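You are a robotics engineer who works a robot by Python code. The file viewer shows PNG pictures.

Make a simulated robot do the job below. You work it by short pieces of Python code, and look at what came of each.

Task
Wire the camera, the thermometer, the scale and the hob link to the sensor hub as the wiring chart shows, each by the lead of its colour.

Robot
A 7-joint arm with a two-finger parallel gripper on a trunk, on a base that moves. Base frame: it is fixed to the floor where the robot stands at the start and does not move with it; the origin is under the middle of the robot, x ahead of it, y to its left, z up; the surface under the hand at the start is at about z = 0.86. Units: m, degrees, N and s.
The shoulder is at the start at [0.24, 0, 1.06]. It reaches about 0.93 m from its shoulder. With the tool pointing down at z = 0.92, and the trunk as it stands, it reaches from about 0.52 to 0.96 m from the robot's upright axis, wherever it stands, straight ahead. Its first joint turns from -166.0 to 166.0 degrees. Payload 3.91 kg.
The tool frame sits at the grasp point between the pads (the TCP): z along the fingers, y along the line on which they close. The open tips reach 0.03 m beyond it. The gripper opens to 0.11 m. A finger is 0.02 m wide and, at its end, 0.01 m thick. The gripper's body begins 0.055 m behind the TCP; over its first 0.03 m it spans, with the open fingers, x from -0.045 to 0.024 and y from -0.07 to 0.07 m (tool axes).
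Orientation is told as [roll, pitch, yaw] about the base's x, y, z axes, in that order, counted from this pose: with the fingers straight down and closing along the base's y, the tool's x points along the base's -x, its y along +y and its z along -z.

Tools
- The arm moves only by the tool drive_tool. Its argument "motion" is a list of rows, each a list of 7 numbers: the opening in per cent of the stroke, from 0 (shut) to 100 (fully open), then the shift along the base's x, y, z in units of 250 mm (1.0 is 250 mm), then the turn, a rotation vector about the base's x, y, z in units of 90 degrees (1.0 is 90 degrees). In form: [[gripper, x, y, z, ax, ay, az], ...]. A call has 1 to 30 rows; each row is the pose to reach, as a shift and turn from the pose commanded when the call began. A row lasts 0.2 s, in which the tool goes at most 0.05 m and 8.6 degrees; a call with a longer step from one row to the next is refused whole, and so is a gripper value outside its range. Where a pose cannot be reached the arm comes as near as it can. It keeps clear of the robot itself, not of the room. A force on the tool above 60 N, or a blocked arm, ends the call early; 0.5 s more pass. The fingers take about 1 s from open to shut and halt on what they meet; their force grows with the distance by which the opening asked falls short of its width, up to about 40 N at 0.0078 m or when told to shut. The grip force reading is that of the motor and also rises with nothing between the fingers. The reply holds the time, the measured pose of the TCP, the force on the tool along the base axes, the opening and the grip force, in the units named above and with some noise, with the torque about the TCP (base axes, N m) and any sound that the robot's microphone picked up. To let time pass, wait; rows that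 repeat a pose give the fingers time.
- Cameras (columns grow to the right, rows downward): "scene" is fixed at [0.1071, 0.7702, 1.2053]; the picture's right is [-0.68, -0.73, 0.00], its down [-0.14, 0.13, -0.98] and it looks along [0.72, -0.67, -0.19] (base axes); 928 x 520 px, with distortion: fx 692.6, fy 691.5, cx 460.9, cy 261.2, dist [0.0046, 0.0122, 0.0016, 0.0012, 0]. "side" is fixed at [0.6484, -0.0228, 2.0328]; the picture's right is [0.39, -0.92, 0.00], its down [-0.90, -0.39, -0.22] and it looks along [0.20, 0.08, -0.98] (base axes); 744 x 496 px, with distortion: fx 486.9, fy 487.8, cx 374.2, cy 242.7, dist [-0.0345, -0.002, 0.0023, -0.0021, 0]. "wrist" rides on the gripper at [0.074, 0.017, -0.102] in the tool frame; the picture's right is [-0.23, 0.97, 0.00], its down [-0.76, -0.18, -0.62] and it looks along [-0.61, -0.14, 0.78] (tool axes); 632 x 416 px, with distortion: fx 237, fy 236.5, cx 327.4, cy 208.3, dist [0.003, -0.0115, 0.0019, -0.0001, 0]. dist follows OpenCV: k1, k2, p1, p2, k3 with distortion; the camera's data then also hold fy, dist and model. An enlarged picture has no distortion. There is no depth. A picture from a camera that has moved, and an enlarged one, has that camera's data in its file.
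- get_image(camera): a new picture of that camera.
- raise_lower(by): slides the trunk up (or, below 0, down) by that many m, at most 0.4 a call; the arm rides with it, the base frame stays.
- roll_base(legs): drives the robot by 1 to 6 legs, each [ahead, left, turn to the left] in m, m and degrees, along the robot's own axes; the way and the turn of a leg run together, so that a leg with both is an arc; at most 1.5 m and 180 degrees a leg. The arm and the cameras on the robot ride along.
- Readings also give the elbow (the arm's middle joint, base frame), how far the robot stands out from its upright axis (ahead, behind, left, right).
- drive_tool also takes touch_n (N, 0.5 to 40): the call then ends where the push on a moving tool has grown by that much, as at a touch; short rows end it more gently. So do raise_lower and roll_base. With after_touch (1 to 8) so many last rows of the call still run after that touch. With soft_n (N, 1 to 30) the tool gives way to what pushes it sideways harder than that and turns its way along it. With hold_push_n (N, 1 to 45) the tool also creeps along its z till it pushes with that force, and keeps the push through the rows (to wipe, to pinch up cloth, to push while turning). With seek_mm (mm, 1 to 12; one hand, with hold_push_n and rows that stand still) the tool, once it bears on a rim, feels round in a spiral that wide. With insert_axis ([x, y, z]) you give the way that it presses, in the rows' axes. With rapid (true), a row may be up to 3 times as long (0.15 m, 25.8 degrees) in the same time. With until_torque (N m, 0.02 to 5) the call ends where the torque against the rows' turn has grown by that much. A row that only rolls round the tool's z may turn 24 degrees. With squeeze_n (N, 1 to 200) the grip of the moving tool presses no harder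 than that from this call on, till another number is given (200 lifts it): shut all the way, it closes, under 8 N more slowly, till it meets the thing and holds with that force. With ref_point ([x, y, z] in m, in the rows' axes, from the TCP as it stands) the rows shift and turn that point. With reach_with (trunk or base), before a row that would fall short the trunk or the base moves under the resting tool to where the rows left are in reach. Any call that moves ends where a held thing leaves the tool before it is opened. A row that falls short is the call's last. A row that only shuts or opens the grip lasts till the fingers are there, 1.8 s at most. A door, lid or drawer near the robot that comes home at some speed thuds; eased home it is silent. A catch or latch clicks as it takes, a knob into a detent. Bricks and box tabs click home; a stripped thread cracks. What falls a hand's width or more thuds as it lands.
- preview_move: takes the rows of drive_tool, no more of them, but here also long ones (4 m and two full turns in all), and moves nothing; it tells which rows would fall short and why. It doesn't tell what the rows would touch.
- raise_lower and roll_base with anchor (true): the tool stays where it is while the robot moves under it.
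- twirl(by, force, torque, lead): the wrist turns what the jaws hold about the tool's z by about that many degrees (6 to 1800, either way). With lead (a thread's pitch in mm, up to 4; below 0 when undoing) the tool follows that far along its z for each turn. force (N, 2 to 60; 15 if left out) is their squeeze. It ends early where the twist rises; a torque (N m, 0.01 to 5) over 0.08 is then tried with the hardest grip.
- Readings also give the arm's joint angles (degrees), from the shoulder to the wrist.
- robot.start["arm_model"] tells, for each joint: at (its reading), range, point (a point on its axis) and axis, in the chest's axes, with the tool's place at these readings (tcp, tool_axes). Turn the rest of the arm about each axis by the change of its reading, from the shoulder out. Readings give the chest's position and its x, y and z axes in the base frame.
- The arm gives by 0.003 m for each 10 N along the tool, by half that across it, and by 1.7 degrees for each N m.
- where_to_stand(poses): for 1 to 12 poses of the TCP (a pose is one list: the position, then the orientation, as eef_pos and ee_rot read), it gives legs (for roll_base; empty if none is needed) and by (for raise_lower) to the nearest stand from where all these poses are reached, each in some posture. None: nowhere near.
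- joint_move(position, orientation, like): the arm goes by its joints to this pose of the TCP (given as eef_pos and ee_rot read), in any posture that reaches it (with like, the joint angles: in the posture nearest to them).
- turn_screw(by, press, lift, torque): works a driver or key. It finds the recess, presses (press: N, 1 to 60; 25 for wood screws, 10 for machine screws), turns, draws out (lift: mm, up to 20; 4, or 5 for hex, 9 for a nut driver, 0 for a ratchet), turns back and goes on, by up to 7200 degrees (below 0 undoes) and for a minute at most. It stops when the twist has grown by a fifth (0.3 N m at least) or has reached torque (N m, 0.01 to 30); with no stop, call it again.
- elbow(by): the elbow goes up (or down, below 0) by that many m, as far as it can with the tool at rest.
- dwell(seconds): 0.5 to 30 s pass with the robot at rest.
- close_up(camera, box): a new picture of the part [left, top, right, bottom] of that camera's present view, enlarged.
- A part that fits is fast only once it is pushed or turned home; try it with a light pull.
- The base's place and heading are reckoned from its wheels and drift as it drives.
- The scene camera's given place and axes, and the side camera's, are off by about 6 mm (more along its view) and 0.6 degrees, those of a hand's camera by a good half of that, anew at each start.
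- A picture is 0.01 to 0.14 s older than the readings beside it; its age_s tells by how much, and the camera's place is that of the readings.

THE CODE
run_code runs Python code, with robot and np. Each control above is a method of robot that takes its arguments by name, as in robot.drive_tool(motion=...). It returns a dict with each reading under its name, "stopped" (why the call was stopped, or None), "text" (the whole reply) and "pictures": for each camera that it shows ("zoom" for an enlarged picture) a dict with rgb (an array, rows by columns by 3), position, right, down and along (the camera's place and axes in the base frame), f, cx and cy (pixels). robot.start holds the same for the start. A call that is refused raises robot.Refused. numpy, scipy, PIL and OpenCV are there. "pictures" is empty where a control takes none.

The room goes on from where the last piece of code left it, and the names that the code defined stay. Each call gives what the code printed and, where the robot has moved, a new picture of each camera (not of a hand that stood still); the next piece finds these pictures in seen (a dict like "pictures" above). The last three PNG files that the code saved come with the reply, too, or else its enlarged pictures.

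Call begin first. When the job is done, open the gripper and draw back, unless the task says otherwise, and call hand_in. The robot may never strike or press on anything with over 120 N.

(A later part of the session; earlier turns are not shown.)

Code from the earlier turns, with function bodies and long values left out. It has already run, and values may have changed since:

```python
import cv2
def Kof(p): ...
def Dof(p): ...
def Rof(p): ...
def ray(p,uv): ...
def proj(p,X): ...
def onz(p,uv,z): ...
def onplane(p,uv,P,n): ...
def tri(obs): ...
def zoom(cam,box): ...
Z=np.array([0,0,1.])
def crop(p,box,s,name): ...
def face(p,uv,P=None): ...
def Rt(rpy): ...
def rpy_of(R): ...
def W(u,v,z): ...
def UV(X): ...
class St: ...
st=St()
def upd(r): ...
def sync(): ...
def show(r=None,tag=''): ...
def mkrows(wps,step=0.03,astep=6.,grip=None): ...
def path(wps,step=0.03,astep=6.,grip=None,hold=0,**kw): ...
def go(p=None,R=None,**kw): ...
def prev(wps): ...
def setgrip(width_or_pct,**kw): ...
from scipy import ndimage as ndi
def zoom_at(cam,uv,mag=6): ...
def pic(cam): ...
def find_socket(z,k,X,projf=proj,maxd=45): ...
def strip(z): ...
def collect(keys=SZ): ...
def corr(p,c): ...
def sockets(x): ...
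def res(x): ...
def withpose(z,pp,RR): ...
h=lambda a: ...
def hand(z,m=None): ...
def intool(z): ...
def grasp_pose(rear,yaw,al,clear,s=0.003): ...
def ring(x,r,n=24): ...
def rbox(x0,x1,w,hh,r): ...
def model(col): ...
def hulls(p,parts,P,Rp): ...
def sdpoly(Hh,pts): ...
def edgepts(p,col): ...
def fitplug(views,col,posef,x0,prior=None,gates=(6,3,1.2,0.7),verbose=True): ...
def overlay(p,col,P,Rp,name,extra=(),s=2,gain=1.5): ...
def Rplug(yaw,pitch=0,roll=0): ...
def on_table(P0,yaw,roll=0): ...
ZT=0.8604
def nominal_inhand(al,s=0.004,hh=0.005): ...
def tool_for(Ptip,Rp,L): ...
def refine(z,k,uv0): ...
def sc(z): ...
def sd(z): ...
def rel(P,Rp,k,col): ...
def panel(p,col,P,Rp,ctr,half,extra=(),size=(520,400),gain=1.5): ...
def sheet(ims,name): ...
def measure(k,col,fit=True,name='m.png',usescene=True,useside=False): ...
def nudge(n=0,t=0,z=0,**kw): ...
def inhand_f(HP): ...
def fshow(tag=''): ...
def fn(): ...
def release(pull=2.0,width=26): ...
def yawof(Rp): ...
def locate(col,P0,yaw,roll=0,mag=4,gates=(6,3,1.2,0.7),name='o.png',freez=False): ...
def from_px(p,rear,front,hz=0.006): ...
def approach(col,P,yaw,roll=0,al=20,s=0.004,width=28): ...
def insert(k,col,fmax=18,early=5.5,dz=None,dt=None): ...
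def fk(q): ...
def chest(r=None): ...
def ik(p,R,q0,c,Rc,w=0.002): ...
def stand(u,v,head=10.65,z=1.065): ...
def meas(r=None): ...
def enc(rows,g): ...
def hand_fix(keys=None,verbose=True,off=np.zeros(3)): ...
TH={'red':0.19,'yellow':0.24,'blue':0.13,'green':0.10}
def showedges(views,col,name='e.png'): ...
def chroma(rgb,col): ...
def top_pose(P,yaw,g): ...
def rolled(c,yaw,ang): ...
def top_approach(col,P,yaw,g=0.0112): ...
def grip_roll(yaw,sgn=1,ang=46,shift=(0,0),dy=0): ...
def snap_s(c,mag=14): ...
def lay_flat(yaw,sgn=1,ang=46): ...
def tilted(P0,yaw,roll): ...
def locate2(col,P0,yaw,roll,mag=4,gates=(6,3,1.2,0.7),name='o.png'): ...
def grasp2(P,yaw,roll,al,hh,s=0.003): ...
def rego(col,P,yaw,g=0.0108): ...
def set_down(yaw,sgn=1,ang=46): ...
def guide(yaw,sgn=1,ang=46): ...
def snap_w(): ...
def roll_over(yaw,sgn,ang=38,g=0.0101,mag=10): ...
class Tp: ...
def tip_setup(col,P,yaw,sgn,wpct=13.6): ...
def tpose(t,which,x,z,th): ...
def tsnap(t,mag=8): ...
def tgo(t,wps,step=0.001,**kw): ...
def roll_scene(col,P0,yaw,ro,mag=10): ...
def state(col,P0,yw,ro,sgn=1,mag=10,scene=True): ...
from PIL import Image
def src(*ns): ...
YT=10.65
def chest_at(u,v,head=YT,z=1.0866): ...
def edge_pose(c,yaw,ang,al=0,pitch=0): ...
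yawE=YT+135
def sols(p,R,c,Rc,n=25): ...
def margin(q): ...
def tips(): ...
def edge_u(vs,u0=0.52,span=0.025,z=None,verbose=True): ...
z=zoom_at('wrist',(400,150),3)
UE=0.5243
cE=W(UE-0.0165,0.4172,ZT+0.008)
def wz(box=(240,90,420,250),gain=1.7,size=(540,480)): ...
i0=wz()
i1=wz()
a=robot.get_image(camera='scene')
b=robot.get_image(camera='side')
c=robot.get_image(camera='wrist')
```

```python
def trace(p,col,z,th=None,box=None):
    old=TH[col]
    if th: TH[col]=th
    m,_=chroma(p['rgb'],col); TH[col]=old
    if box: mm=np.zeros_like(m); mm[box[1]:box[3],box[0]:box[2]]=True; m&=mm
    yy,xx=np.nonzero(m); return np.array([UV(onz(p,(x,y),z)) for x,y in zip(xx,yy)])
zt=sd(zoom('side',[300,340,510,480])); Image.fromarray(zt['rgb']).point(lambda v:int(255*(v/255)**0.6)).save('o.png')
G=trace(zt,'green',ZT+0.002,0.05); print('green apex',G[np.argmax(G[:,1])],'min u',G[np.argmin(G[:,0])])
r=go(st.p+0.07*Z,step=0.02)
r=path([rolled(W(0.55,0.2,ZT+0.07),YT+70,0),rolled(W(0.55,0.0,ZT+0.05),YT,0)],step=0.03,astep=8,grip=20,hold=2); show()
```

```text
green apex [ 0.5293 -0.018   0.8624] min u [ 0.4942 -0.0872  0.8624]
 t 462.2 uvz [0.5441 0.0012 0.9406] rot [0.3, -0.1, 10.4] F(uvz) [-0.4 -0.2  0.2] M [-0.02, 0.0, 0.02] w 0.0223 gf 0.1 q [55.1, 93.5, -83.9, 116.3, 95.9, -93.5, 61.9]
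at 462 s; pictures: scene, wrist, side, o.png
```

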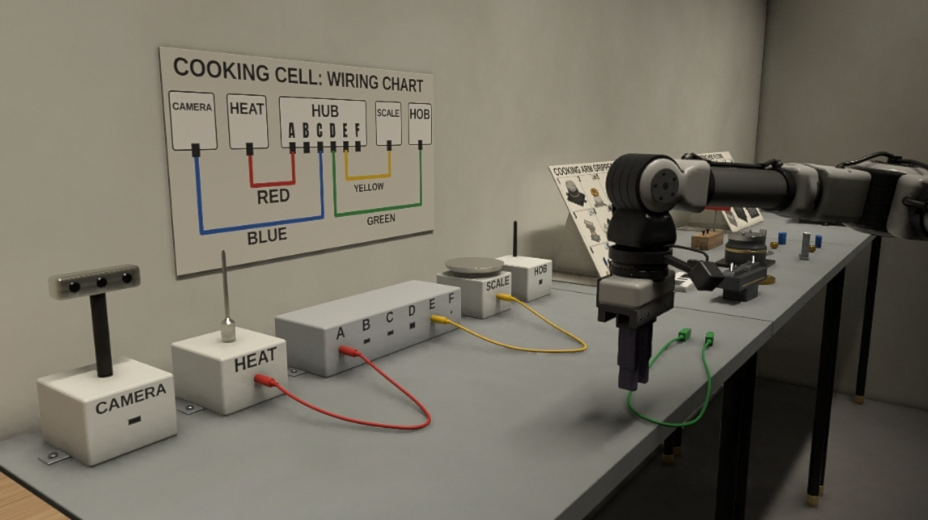

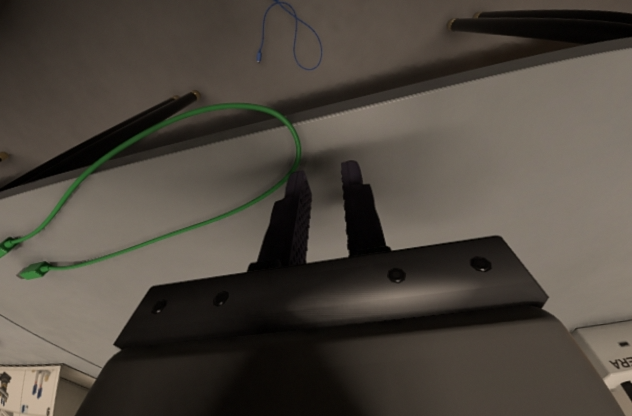

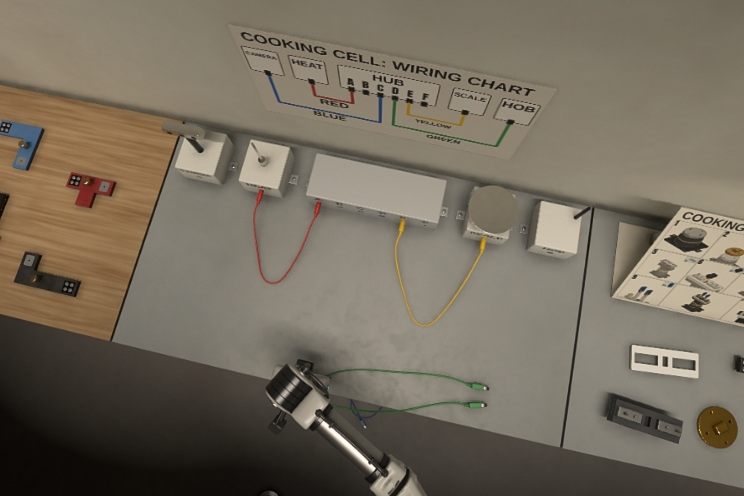

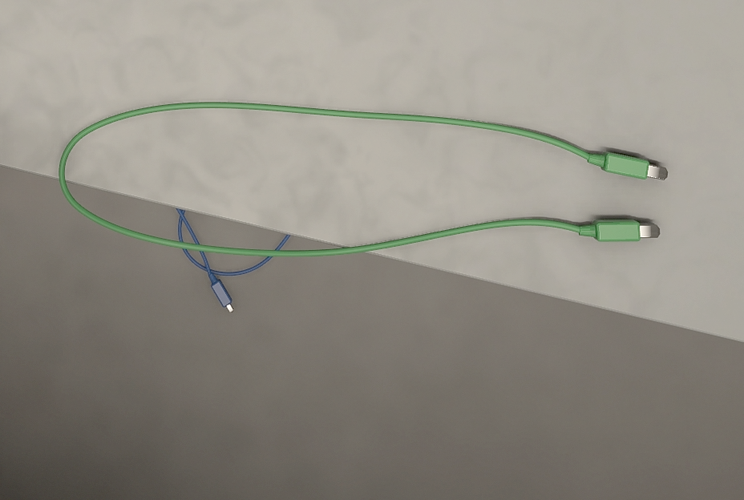

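```python
zw=hand(pic('wrist')); G=trace(zw,'green',ZT+0.0025,0.06)
Gs=G[(G[:,0]>0.54)&(G[:,0]<0.565)&(G[:,1]>-0.07)]; c=Gs.mean(0); d=np.linalg.svd(Gs-c)[2][0]; d*=np.sign(d[0]); ang=np.degrees(np.arctan2(d[1],d[0])); print(c,ang,len(Gs))
zf=hand(zoom('wrist',[235,0,365,86])); Image.fromarray(zf['rgb']).point(lambda v:int(255*(v/255)**0.6)).save('o.png'); FLOOR0=zf
r=path([rolled(W(c[0],c[1],ZT+0.02),YT+ang,0)],step=0.015,hold=1)
r=go(rolled(W(c[0],c[1],ZT-0.003),YT+ang,0)[0],step=0.002,touch_n=2.5); fshow('touch')
r=go(st.p+0.001*Z,hold=1); i0=wz()
r=setgrip(0,squeeze_n=14); r=upd(robot.dwell(seconds=0.5)); show(); sheet([i0,wz()],'s.png')
```

```text
[ 0.5532 -0.0282  0.8629] -37.842029352850794 175
!! stopped: stopped in row 12: the force on the tool changed by as much as was asked; the commanded pose now lies on the row's line, as far along as the tool got
touch uvz [550.1 -27.2 890.1] F(n,t,z) [-0.2 -0.5  0.4] M [-0.04, -0.01, 0.02] w 0.0224 STOP {}
 t 469.9 uvz [ 0.5486 -0.0251  0.8905] rot [0.2, 0.1, -27.2] F(uvz) [0.  0.  0.6] M [0.02, -0.02, 0.04] w 0.0034 gf 18.2 q [58.5, 90.4, -90.4, 116.2, 90.2, -89.2, 95.7]
at 470 s; pictures: scene, wrist, side, o.png, s.png
```

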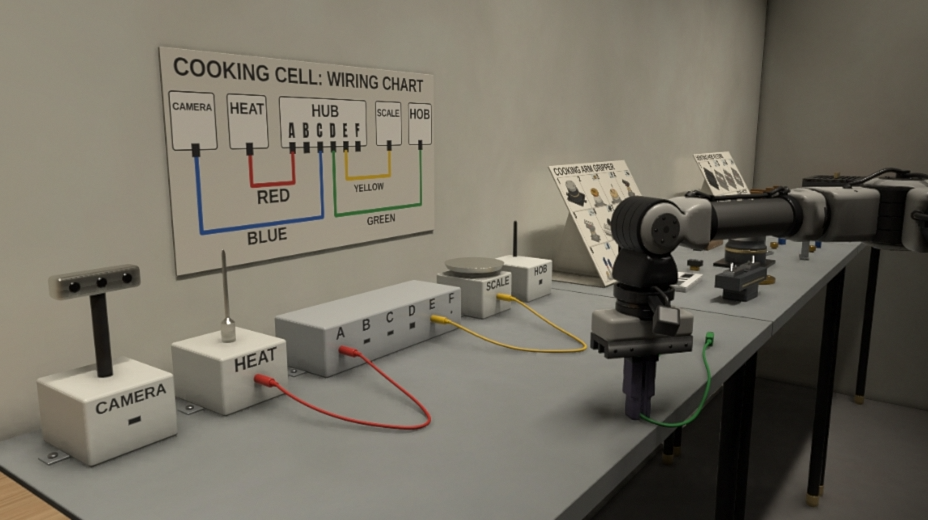

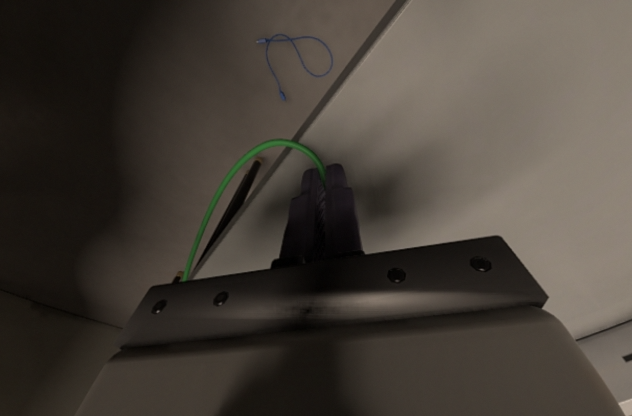

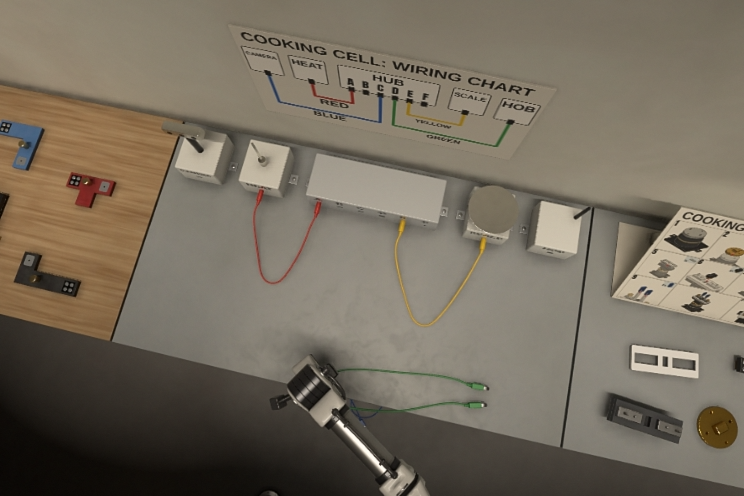

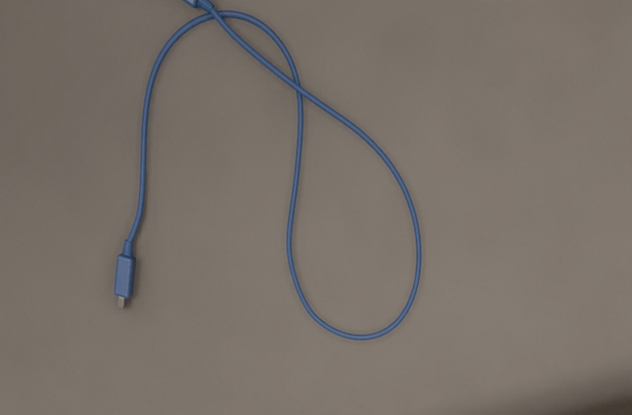

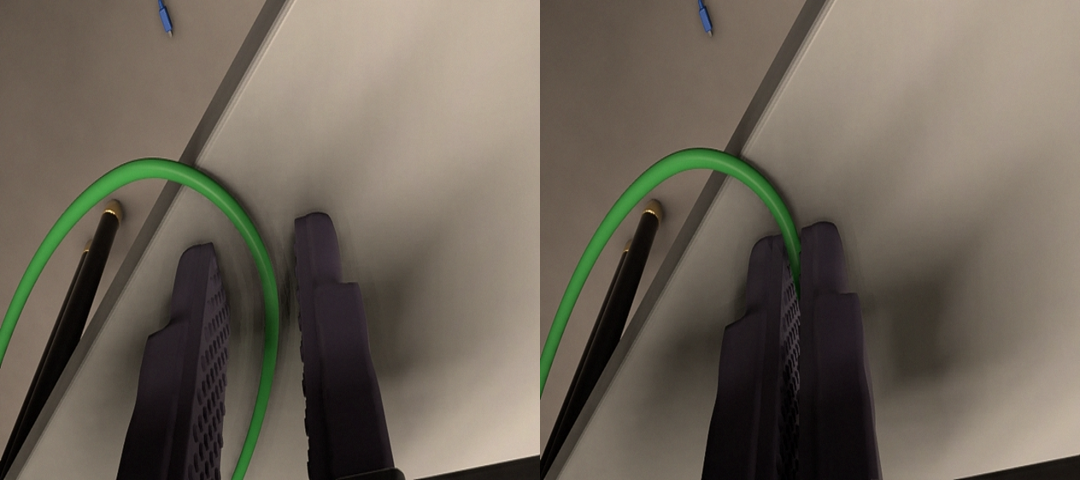

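```python
t0=tips(); y0=YT+ang
r=go(st.p+0.012*Z,step=0.003)
r=path([rolled(W(0.63,0.0,ZT+0.013),y0,0),rolled(W(0.675,0.015,ZT+0.013),y0+5,0),rolled(W(0.675,0.015,ZT+0.003),y0+5,0)],step=0.008,hold=2); show()
r=setgrip(14); r=upd(robot.dwell(seconds=0.5)); r=go(st.p+0.08*Z,step=0.015,hold=1); show()
```

```text
t 475.4 uvz [0.6709 0.0168 0.8921] rot [-0.3, 0.1, -22.2] F(uvz) [-0.2 -0.5 -0.1] M [0.0, -0.03, -0.01] w 0.0035 gf 16.6 q [40.2, 89.0, -88.8, 88.8, 89.0, -91.4, 81.6]  
 t 478.4 uvz [0.6714 0.0167 0.9728] rot [-0.3, 0.1, -22.2] F(uvz) [0.3 1.1 0.8] M [0.02, -0.01, -0.01] w 0.0153 gf 0.0 q [39.7, 96.3, -84.4, 87.0, 96.1, -96.1, 81.0]
at 478 s; pictures: scene, wrist, side
```

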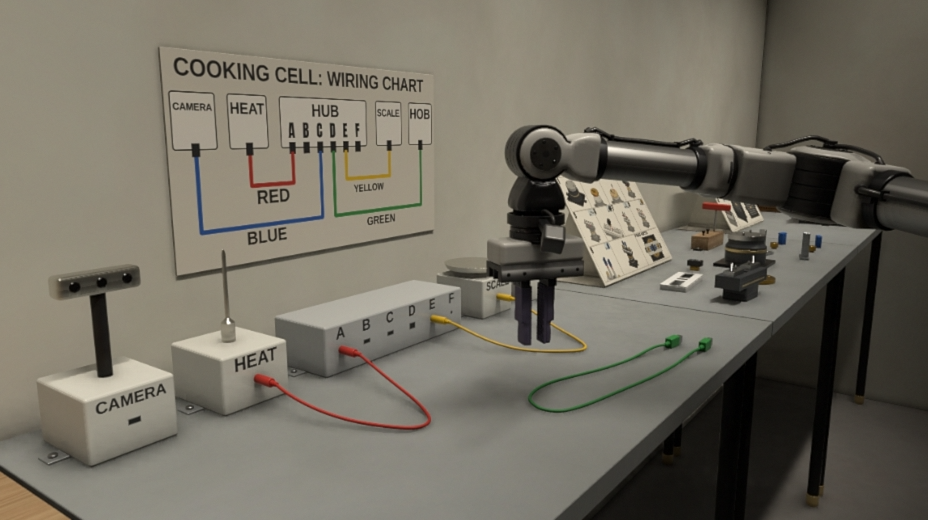

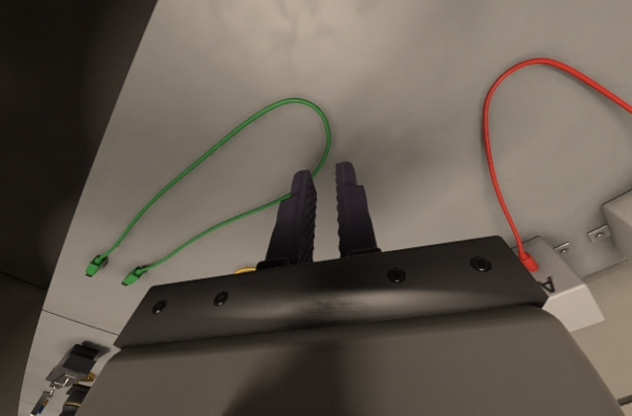

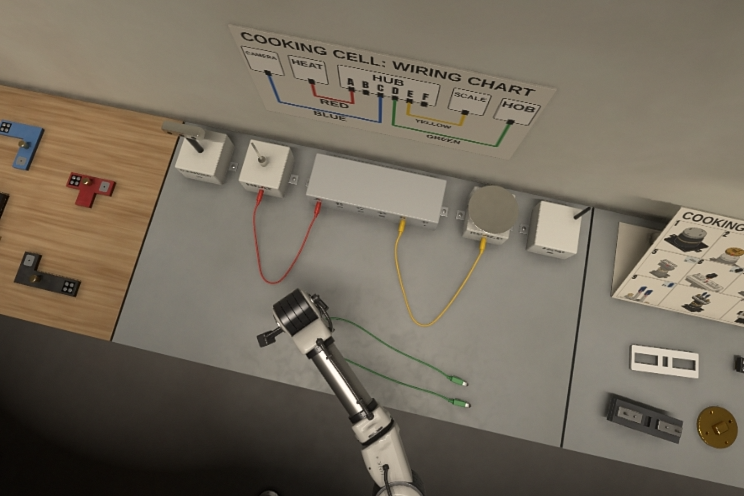

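```python
for nm,px in (('plug2 rear',(127,255)),('plug2 front',(123,297)),('apex',(360,338)),('right',(420,250)),('top',(225,14)),('plug1 rear',(197,3))):
    print(nm,np.round(UV(onz(FLOOR0,px,0.005)),3))
print('side: plug1 rear',np.round(UV(onz(zt,(216,282),0.006)),3),'front',np.round(UV(onz(zt,(226,302),0.006)),3))
z=zoom_at('side',(363,423),14); Image.fromarray(z['rgb']).point(lambda v:int(255*(v/255)**0.6)).save('o.png')
r=robot.where_to_stand(poses=[list(W(0.38,-0.13,0.035))+[0,0,YT]]); print(r['text'])
print(robot.start['text'])
```

```text
plug2 rear [ 0.492 -0.242  0.005]
plug2 front [ 0.518 -0.256  0.005]
apex [ 0.588 -0.08   0.005]
right [ 0.542 -0.018  0.005]
top [ 0.376 -0.118  0.005]
plug1 rear [ 0.366 -0.135  0.005]
side: plug1 rear [ 0.366 -0.139  0.006] front [ 0.348 -0.155  0.006]
legs: []
by: -0.4
time: 0.0
eef_pos: [0.5108, 0.1307, 1.2331]
ee_rot: [0.0, -0.1, 0.0]
force: [-0.4, 1.0, -0.1]
moment: [-0.05, 0.0, 0.01]
width: 0.11
gripper_force: 0.1
joint angles: [42.4, 120.0, -45.9, 107.4, -43.4, 115.2, -91.7]
elbow: [0.4799, -0.1808, 1.2604]
trunk travel left (down, up): [-0.575, 0.107]
robot x, y, heading: [0.0, 0.0005, -0.1]
stands out: [0.568, 0.34, 0.34, 0.34]
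chest position: [0.1401, 0.0004, 1.0604]
chest axes: [[1.0, 0.0, 0.0], [0.0, 1.0, 0.0], [0.0, 0.0, 1.0]]
at 478 s; pictures: scene, wrist, side, o.png
```

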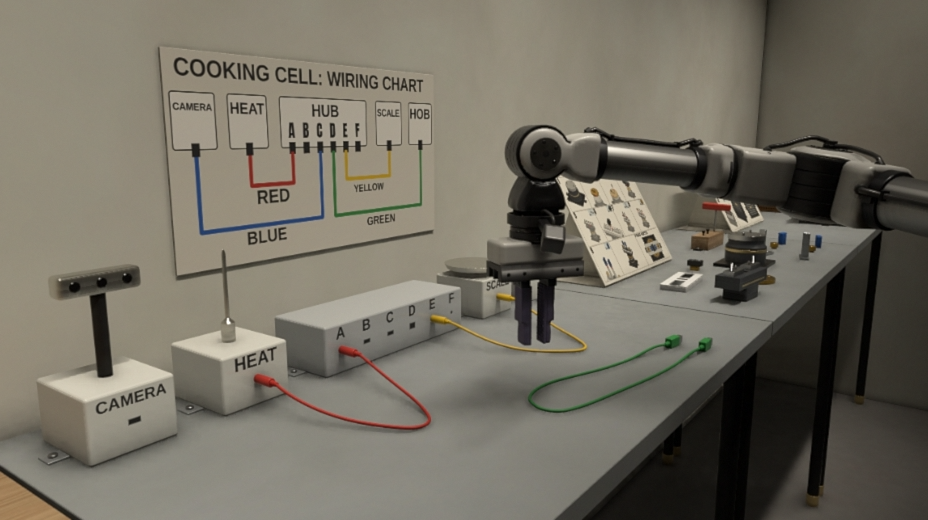

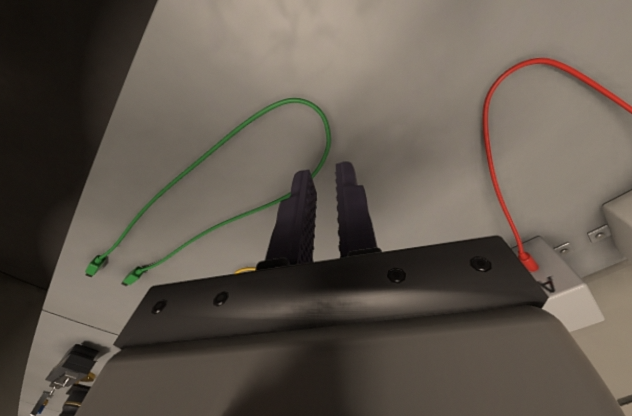

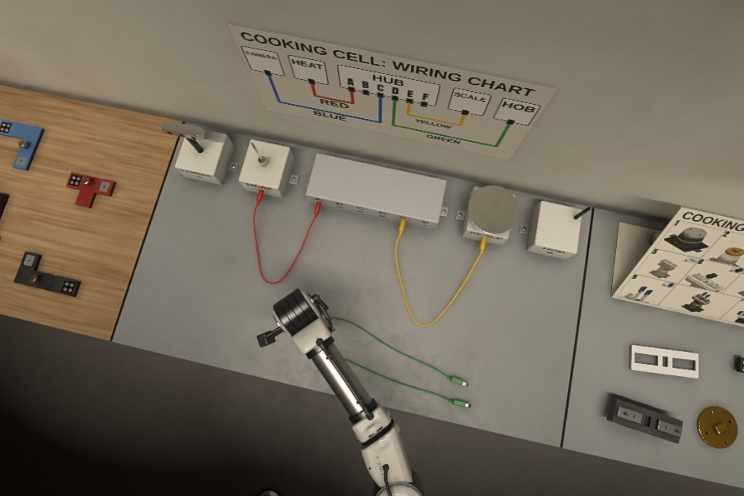

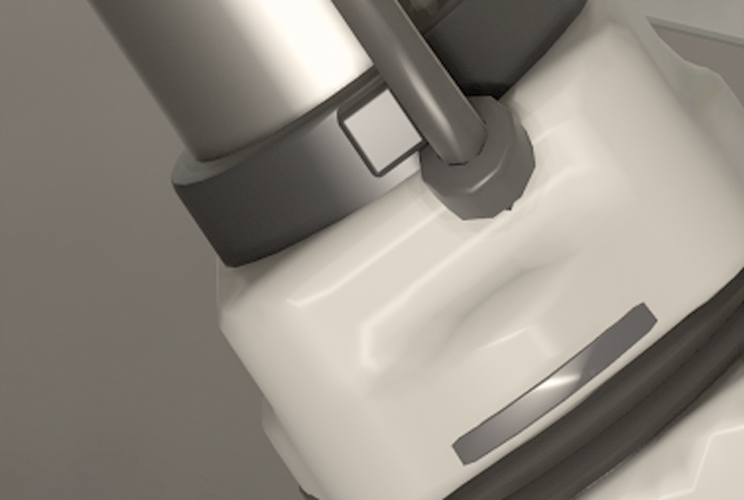

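```python
def gam(a,g=0.6): return Image.fromarray(np.asarray(a)).point(lambda v:int(255*(v/255)**g))
r=path([rolled(W(0.58,0.15,ZT+0.2),40,0),rolled(W(0.52,0.3,ZT+0.2),120,0),rolled(W(0.47,0.35,ZT+0.2),190,0)],step=0.03,astep=8,grip=26)
r=go(st.p,Rt([0,-35,190]),astep=7,hold=2); show()
z=pic('wrist'); gam(z['rgb']).resize((1264,832),Image.LANCZOS).save('o.png')
p=hand(z); print([np.round(proj(p,W(u,v,0))) for u,v in((-0.5,0.3),(-0.8,0.3),(-0.8,0),(-0.8,-0.45),(-1.2,0.3))])
```

```text
t 485.8 uvz [0.4649 0.3522 1.0893] rot [-0.2, -34.9, -169.8] F(uvz) [ 0.5 -0.3  0. ] M [-0.03, -0.01, 0.0] w 0.028 gf 0.1 q [-2.2, 98.1, -76.2, 71.8, 130.1, -110.4, -92.2]  
[array([346.,  75.]), array([351., 110.]), array([395.,  99.]), array([465.,  83.]), array([356., 141.])]
at 486 s; pictures: scene, wrist, side, o.png
```

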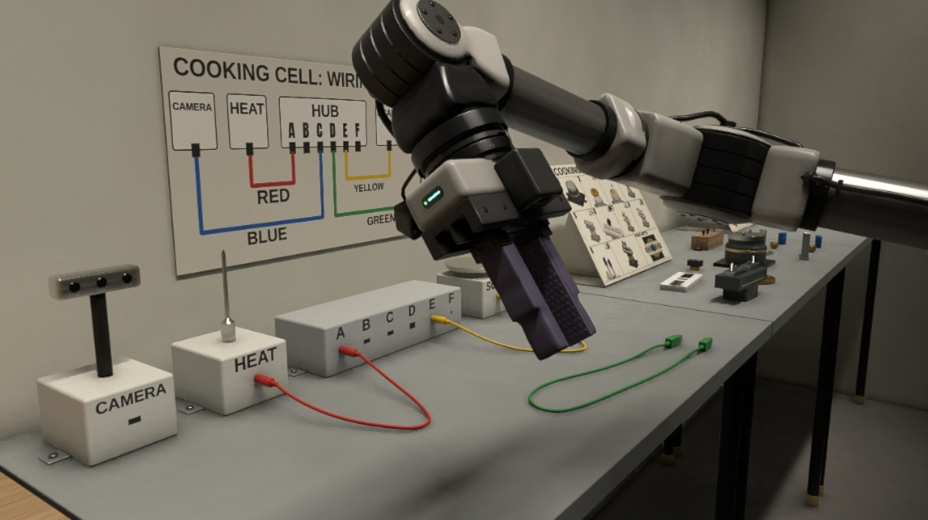

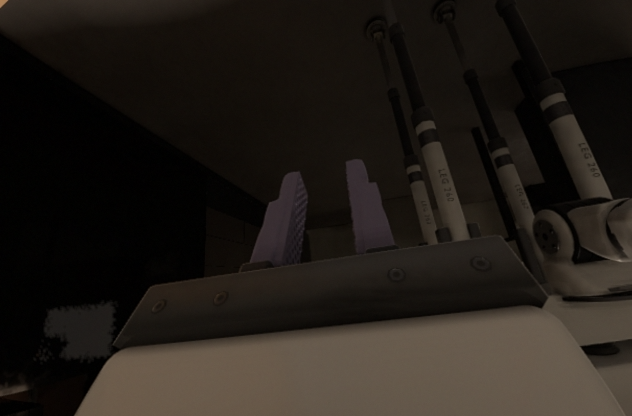

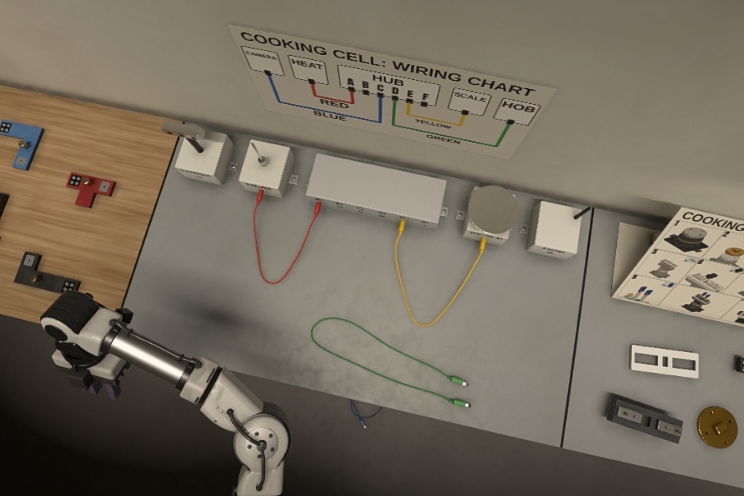

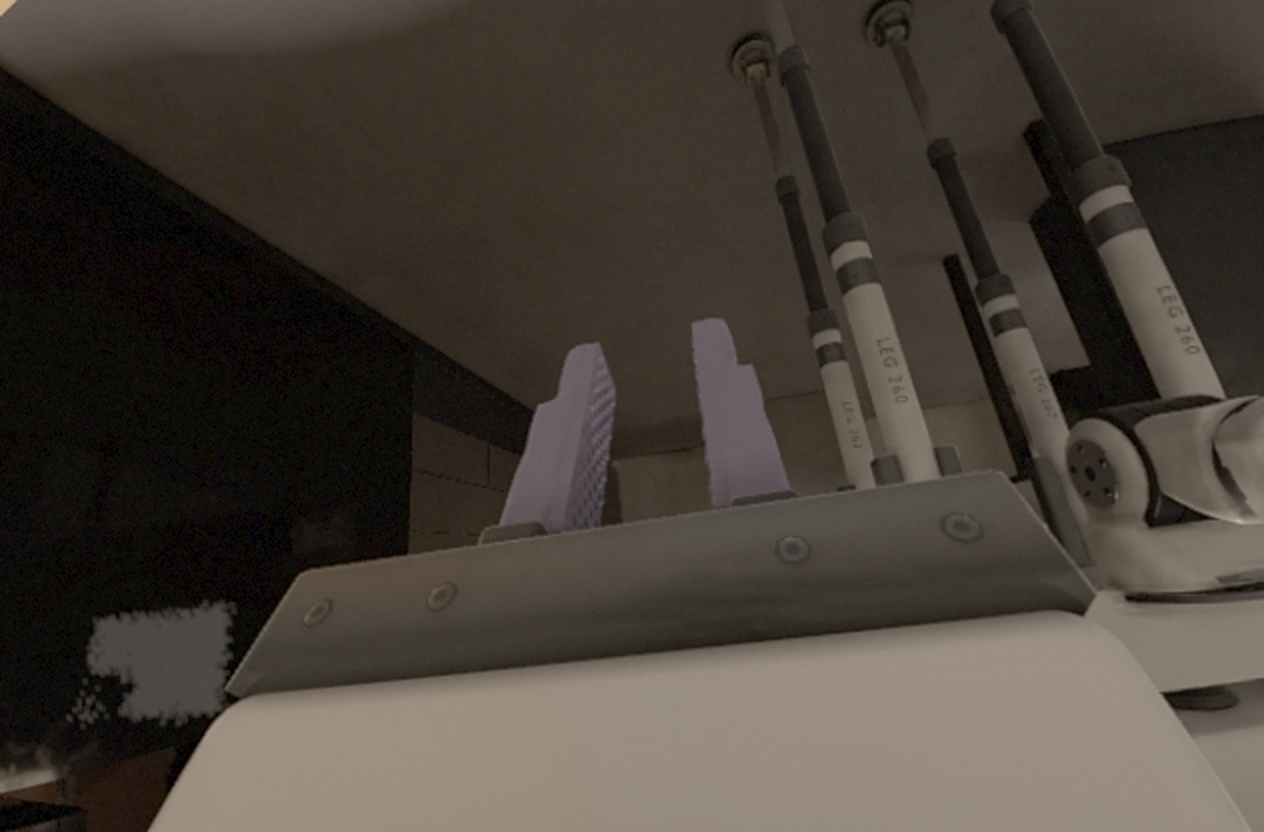

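```python
for px in ((516,62),(560,67),(630,57),(475,129),(540,184),(377,28),(445,10),(100,100),(250,195),(330,228)): print(px,np.round(UV(onz(p,px,0)),2))
z=zoom('wrist',[420,0,632,200]); gam(z['rgb'],0.45).save('o.png')
z=zoom_at('side',(363,423),14); gam(z['rgb']).save('s.png')
```

```text
(516, 62) [-0.72 -0.72  0.  ]
(560, 67) [-0.85 -1.05  0.  ]
(630, 57) [-0.87 -1.52  0.  ]
(475, 129) [-1.41 -0.73  0.  ]
(540, 184) [-3.6  -2.53  0.  ]
(377, 28) [-0.28  0.12  0.  ]
(445, 10) [-0.28 -0.19  0.  ]
(100, 100) [-0.22  1.66  0.  ]
(250, 195) [-1.86  1.64  0.  ]
(330, 228) [-4.29  1.12  0.  ]
at 486 s; pictures: o.png, s.png
```

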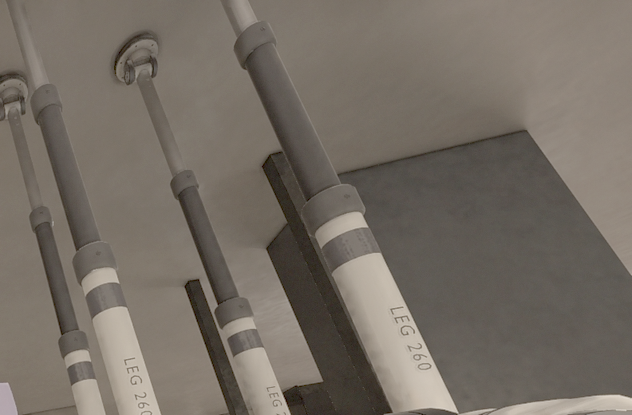

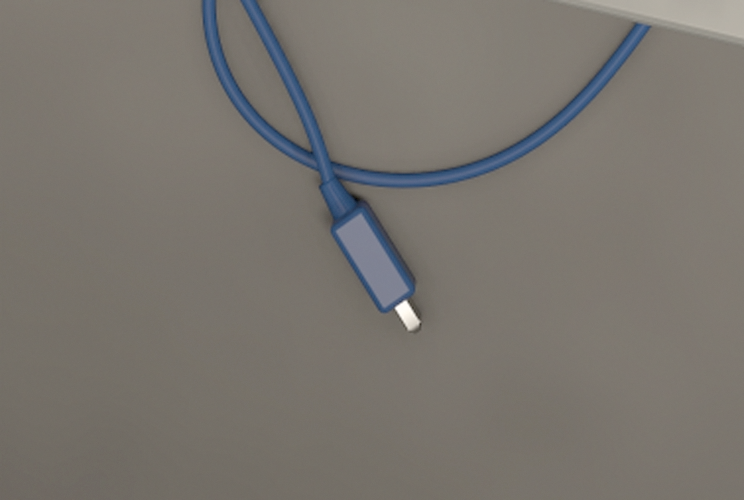

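```python
r=go(st.p,Rt([0,0,190]),astep=7)
r=path([rolled(W(0.54,0.25,ZT+0.17),110,0),rolled(W(0.57,0.05,ZT+0.15),20,0)],step=0.03,astep=8,hold=1); show()
r=upd(robot.roll_base(legs=[[-0.24,-0.08,0]])); sync(); show(); print(r['text']); print('elbow',UV(r['elbow']))
```

```text
t 492.0 uvz [0.564  0.0498 1.0392] rot [0.2, -0.1, 19.7] F(uvz) [-0.2 -0.9  0. ] M [0.0, -0.01, -0.03] w 0.028 gf 0.0 q [47.4, 109.0, -81.7, 107.1, 110.6, -91.7, 52.6]  
 t 494.2 uvz [ 0.324  -0.027   1.0397] rot [-0.1, 0.1, 19.9] F(uvz) [-0.6  0.3  0.2] M [0.02, -0.01, 0.01] w 0.028 gf 0.0 q [47.1, 109.2, -81.8, 106.9, 110.8, -92.1, 52.4]  
time: 494.2
eef_pos: [0.3234, 0.0333, 1.0397]
ee_rot: [-0.1, 0.1, 19.9]
force: [-0.6, 0.2, 0.2]
moment: [0.02, -0.01, 0.01]
width: 0.028
gripper_force: 0.0
joint angles: [47.1, 109.2, -81.8, 106.9, 110.8, -92.1, 52.4]
elbow: [0.1818, -0.2979, 1.222]
trunk travel left (down, up): [-0.613, 0.07]
robot x, y, heading: [-0.3458, -0.1701, 10.9]
stands out: [0.745, 0.34, 0.34, 0.34]
chest position: [-0.2081, -0.1447, 1.098]
chest axes: [[0.9823, 0.1871, 0.0001], [-0.1871, 0.9823, -0.0001], [-0.0001, 0.0001, 1.0]]
elbow [ 0.1236 -0.3264  1.222 ]
at 494 s; pictures: scene, wrist, side
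```

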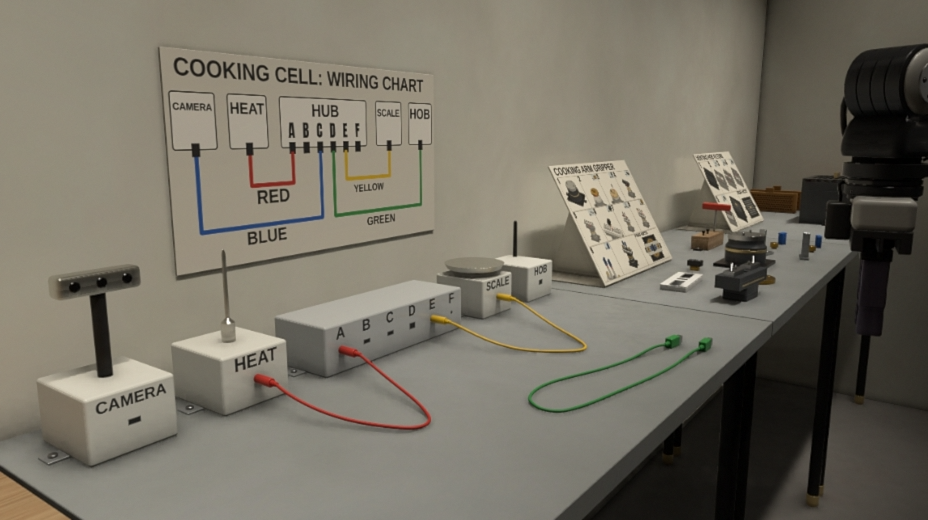

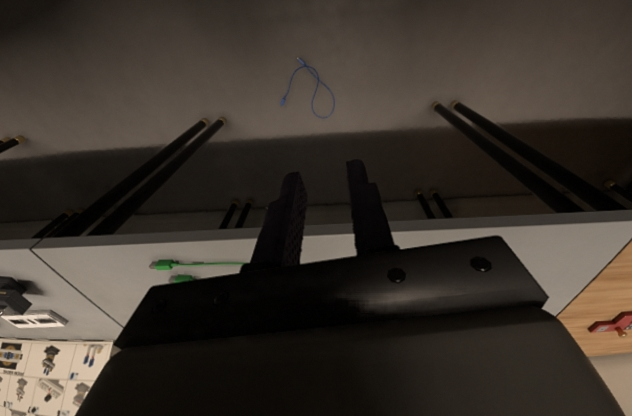

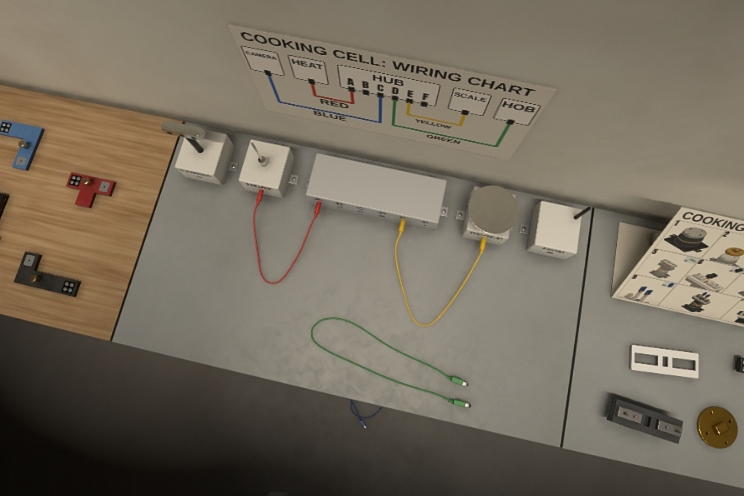

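```python
r=upd(robot.raise_lower(by=-0.3)); r=upd(robot.raise_lower(by=-0.24)); sync(); show()
r=path([rolled(W(0.36,-0.1,0.22),YT,0)],step=0.03,hold=2); show(); print('elbow',UV(r['elbow']),r['trunk travel left (down, up)'],r['stands out'])
zf=hand(zoom('wrist',[170,0,470,215])); gam(zf['rgb']).resize((1264,int(1264*zf['rgb'].shape[0]/zf['rgb'].shape[1])),Image.LANCZOS).save('o.png')
```

```text
t 502.2 uvz [ 0.3235 -0.0276  0.501 ] rot [-0.1, 0.1, 19.9] F(uvz) [ 0.2 -0.   0.5] M [-0.02, 0.0, -0.02] w 0.028 gf 0.0 q [47.2, 109.0, -81.9, 107.0, 110.6, -92.0, 52.5]  
 t 504.6 uvz [ 0.3549 -0.0972  0.2477] rot [0.0, -0.2, 10.6] F(uvz) [0.4 0.1 0.1] M [0.0, 0.04, 0.01] w 0.028 gf 0.0 q [50.1, 88.8, -106.2, 103.3, 84.9, -74.4, 54.2]  
elbow [ 0.1242 -0.3588  0.5508] [-0.073, 0.61] [0.779, 0.34, 0.34, 0.34]
at 505 s; pictures: scene, wrist, side, o.png
```

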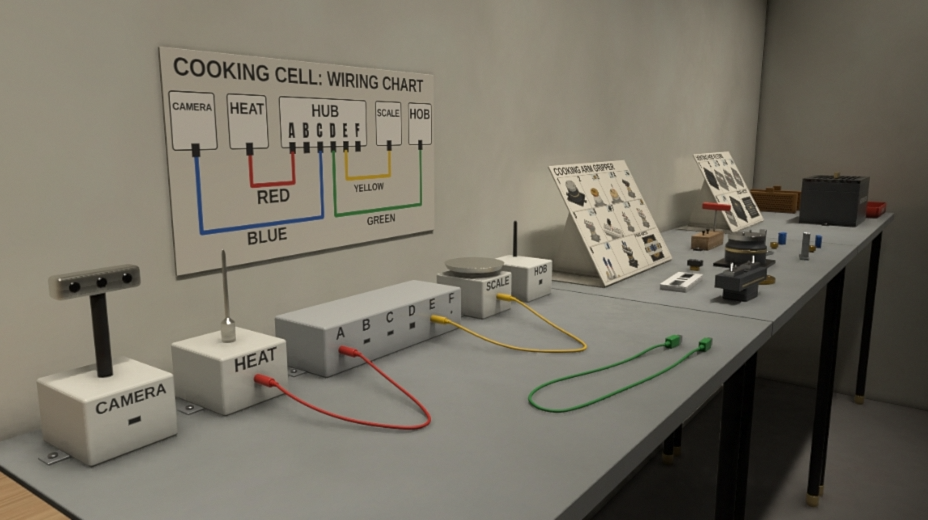

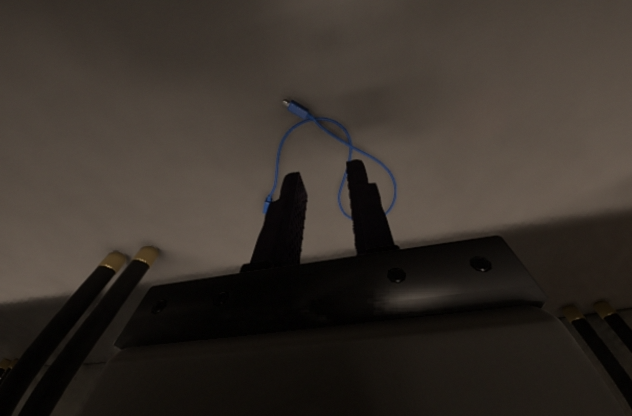

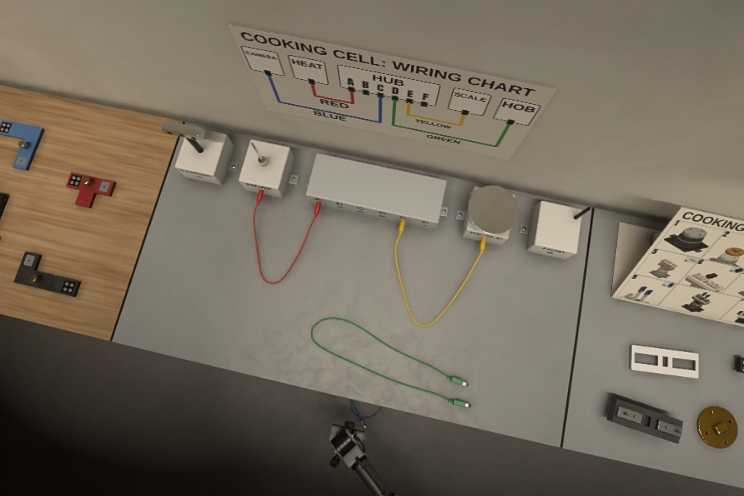

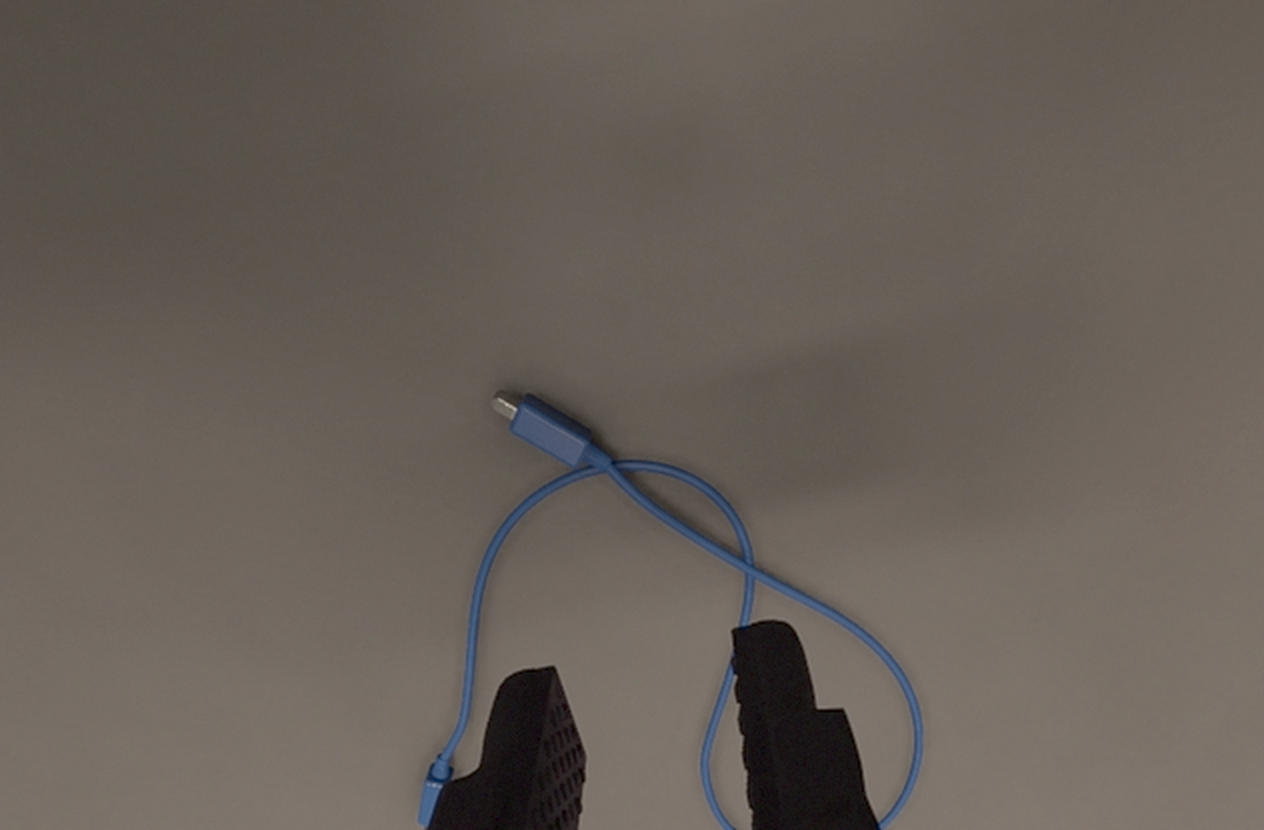

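```python
pxs=[(200,3),(215,15),(250,50),(300,90),(350,122),(390,165),(415,215),(420,260),(408,305),(385,330),(360,338),(325,325),(298,285),(290,245),(295,190),(302,130),(298,80),(280,42),(250,18),(222,14),(190,26),(160,58),(147,100),(143,160),(141,210),(132,238)]
C=np.array([UV(onz(FLOOR0,q_,0.003)) for q_ in pxs]); s=np.r_[0,np.cumsum(np.linalg.norm(np.diff(C,axis=0),axis=1))]
print(np.round(np.c_[C[:,:2],s],3))
r=upd(robot.roll_base(legs=[[0.14,0,0]])); sync(); show(); print(r['stands out'])
r=path([rolled(W(0.55,-0.16,0.16),YT,0)],step=0.03,hold=2); show(); print('elbow',UV(r['elbow']),r['trunk travel left (down, up)'],r['stands out'])
zf=hand(pic('wrist')); gam(zf['rgb']).resize((1264,832),Image.LANCZOS).save('o.png')
```

```text
[[ 0.366 -0.133  0.   ]
 [ 0.375 -0.125  0.012]
 [ 0.398 -0.108  0.041]
 [ 0.428 -0.08   0.082]
 [ 0.453 -0.049  0.122]
 [ 0.485 -0.027  0.16 ]
 [ 0.519 -0.016  0.196]
 [ 0.548 -0.02   0.225]
 [ 0.575 -0.036  0.257]
 [ 0.588 -0.059  0.283]
 [ 0.589 -0.08   0.304]
 [ 0.573 -0.105  0.333]
 [ 0.542 -0.118  0.367]
 [ 0.515 -0.116  0.394]
 [ 0.483 -0.101  0.429]
 [ 0.45  -0.085  0.466]
 [ 0.422 -0.079  0.495]
 [ 0.399 -0.085  0.519]
 [ 0.382 -0.102  0.542]
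 [ 0.375 -0.12   0.562]
 [ 0.376 -0.145  0.586]
 [ 0.388 -0.172  0.616]
 [ 0.407 -0.19   0.643]
 [ 0.44  -0.207  0.679]
 [ 0.468 -0.22   0.711]
 [ 0.483 -0.234  0.731]]
 t 506.0 uvz [ 0.4931 -0.0967  0.2483] rot [0.0, -0.1, 10.7] F(uvz) [ 0.9 -0.6  0.4] M [0.0, 0.0, 0.02] w 0.028 gf 0.0 q [50.1, 88.8, -106.2, 103.3, 84.9, -74.5, 54.2]  
[0.779, 0.34, 0.34, 0.34]
 t 507.4 uvz [ 0.5474 -0.1582  0.1886] rot [0.0, -0.1, 10.7] F(uvz) [-0.8  0.6  0.5] M [0.02, -0.03, -0.01] w 0.028 gf 0.0 q [48.9, 82.9, -109.2, 86.4, 83.7, -70.5, 39.9]  
elbow [ 0.2652 -0.3488  0.5168] [-0.085, 0.598] [0.832, 0.34, 0.34, 0.34]
at 507 s; pictures: scene, wrist, side, o.png
```

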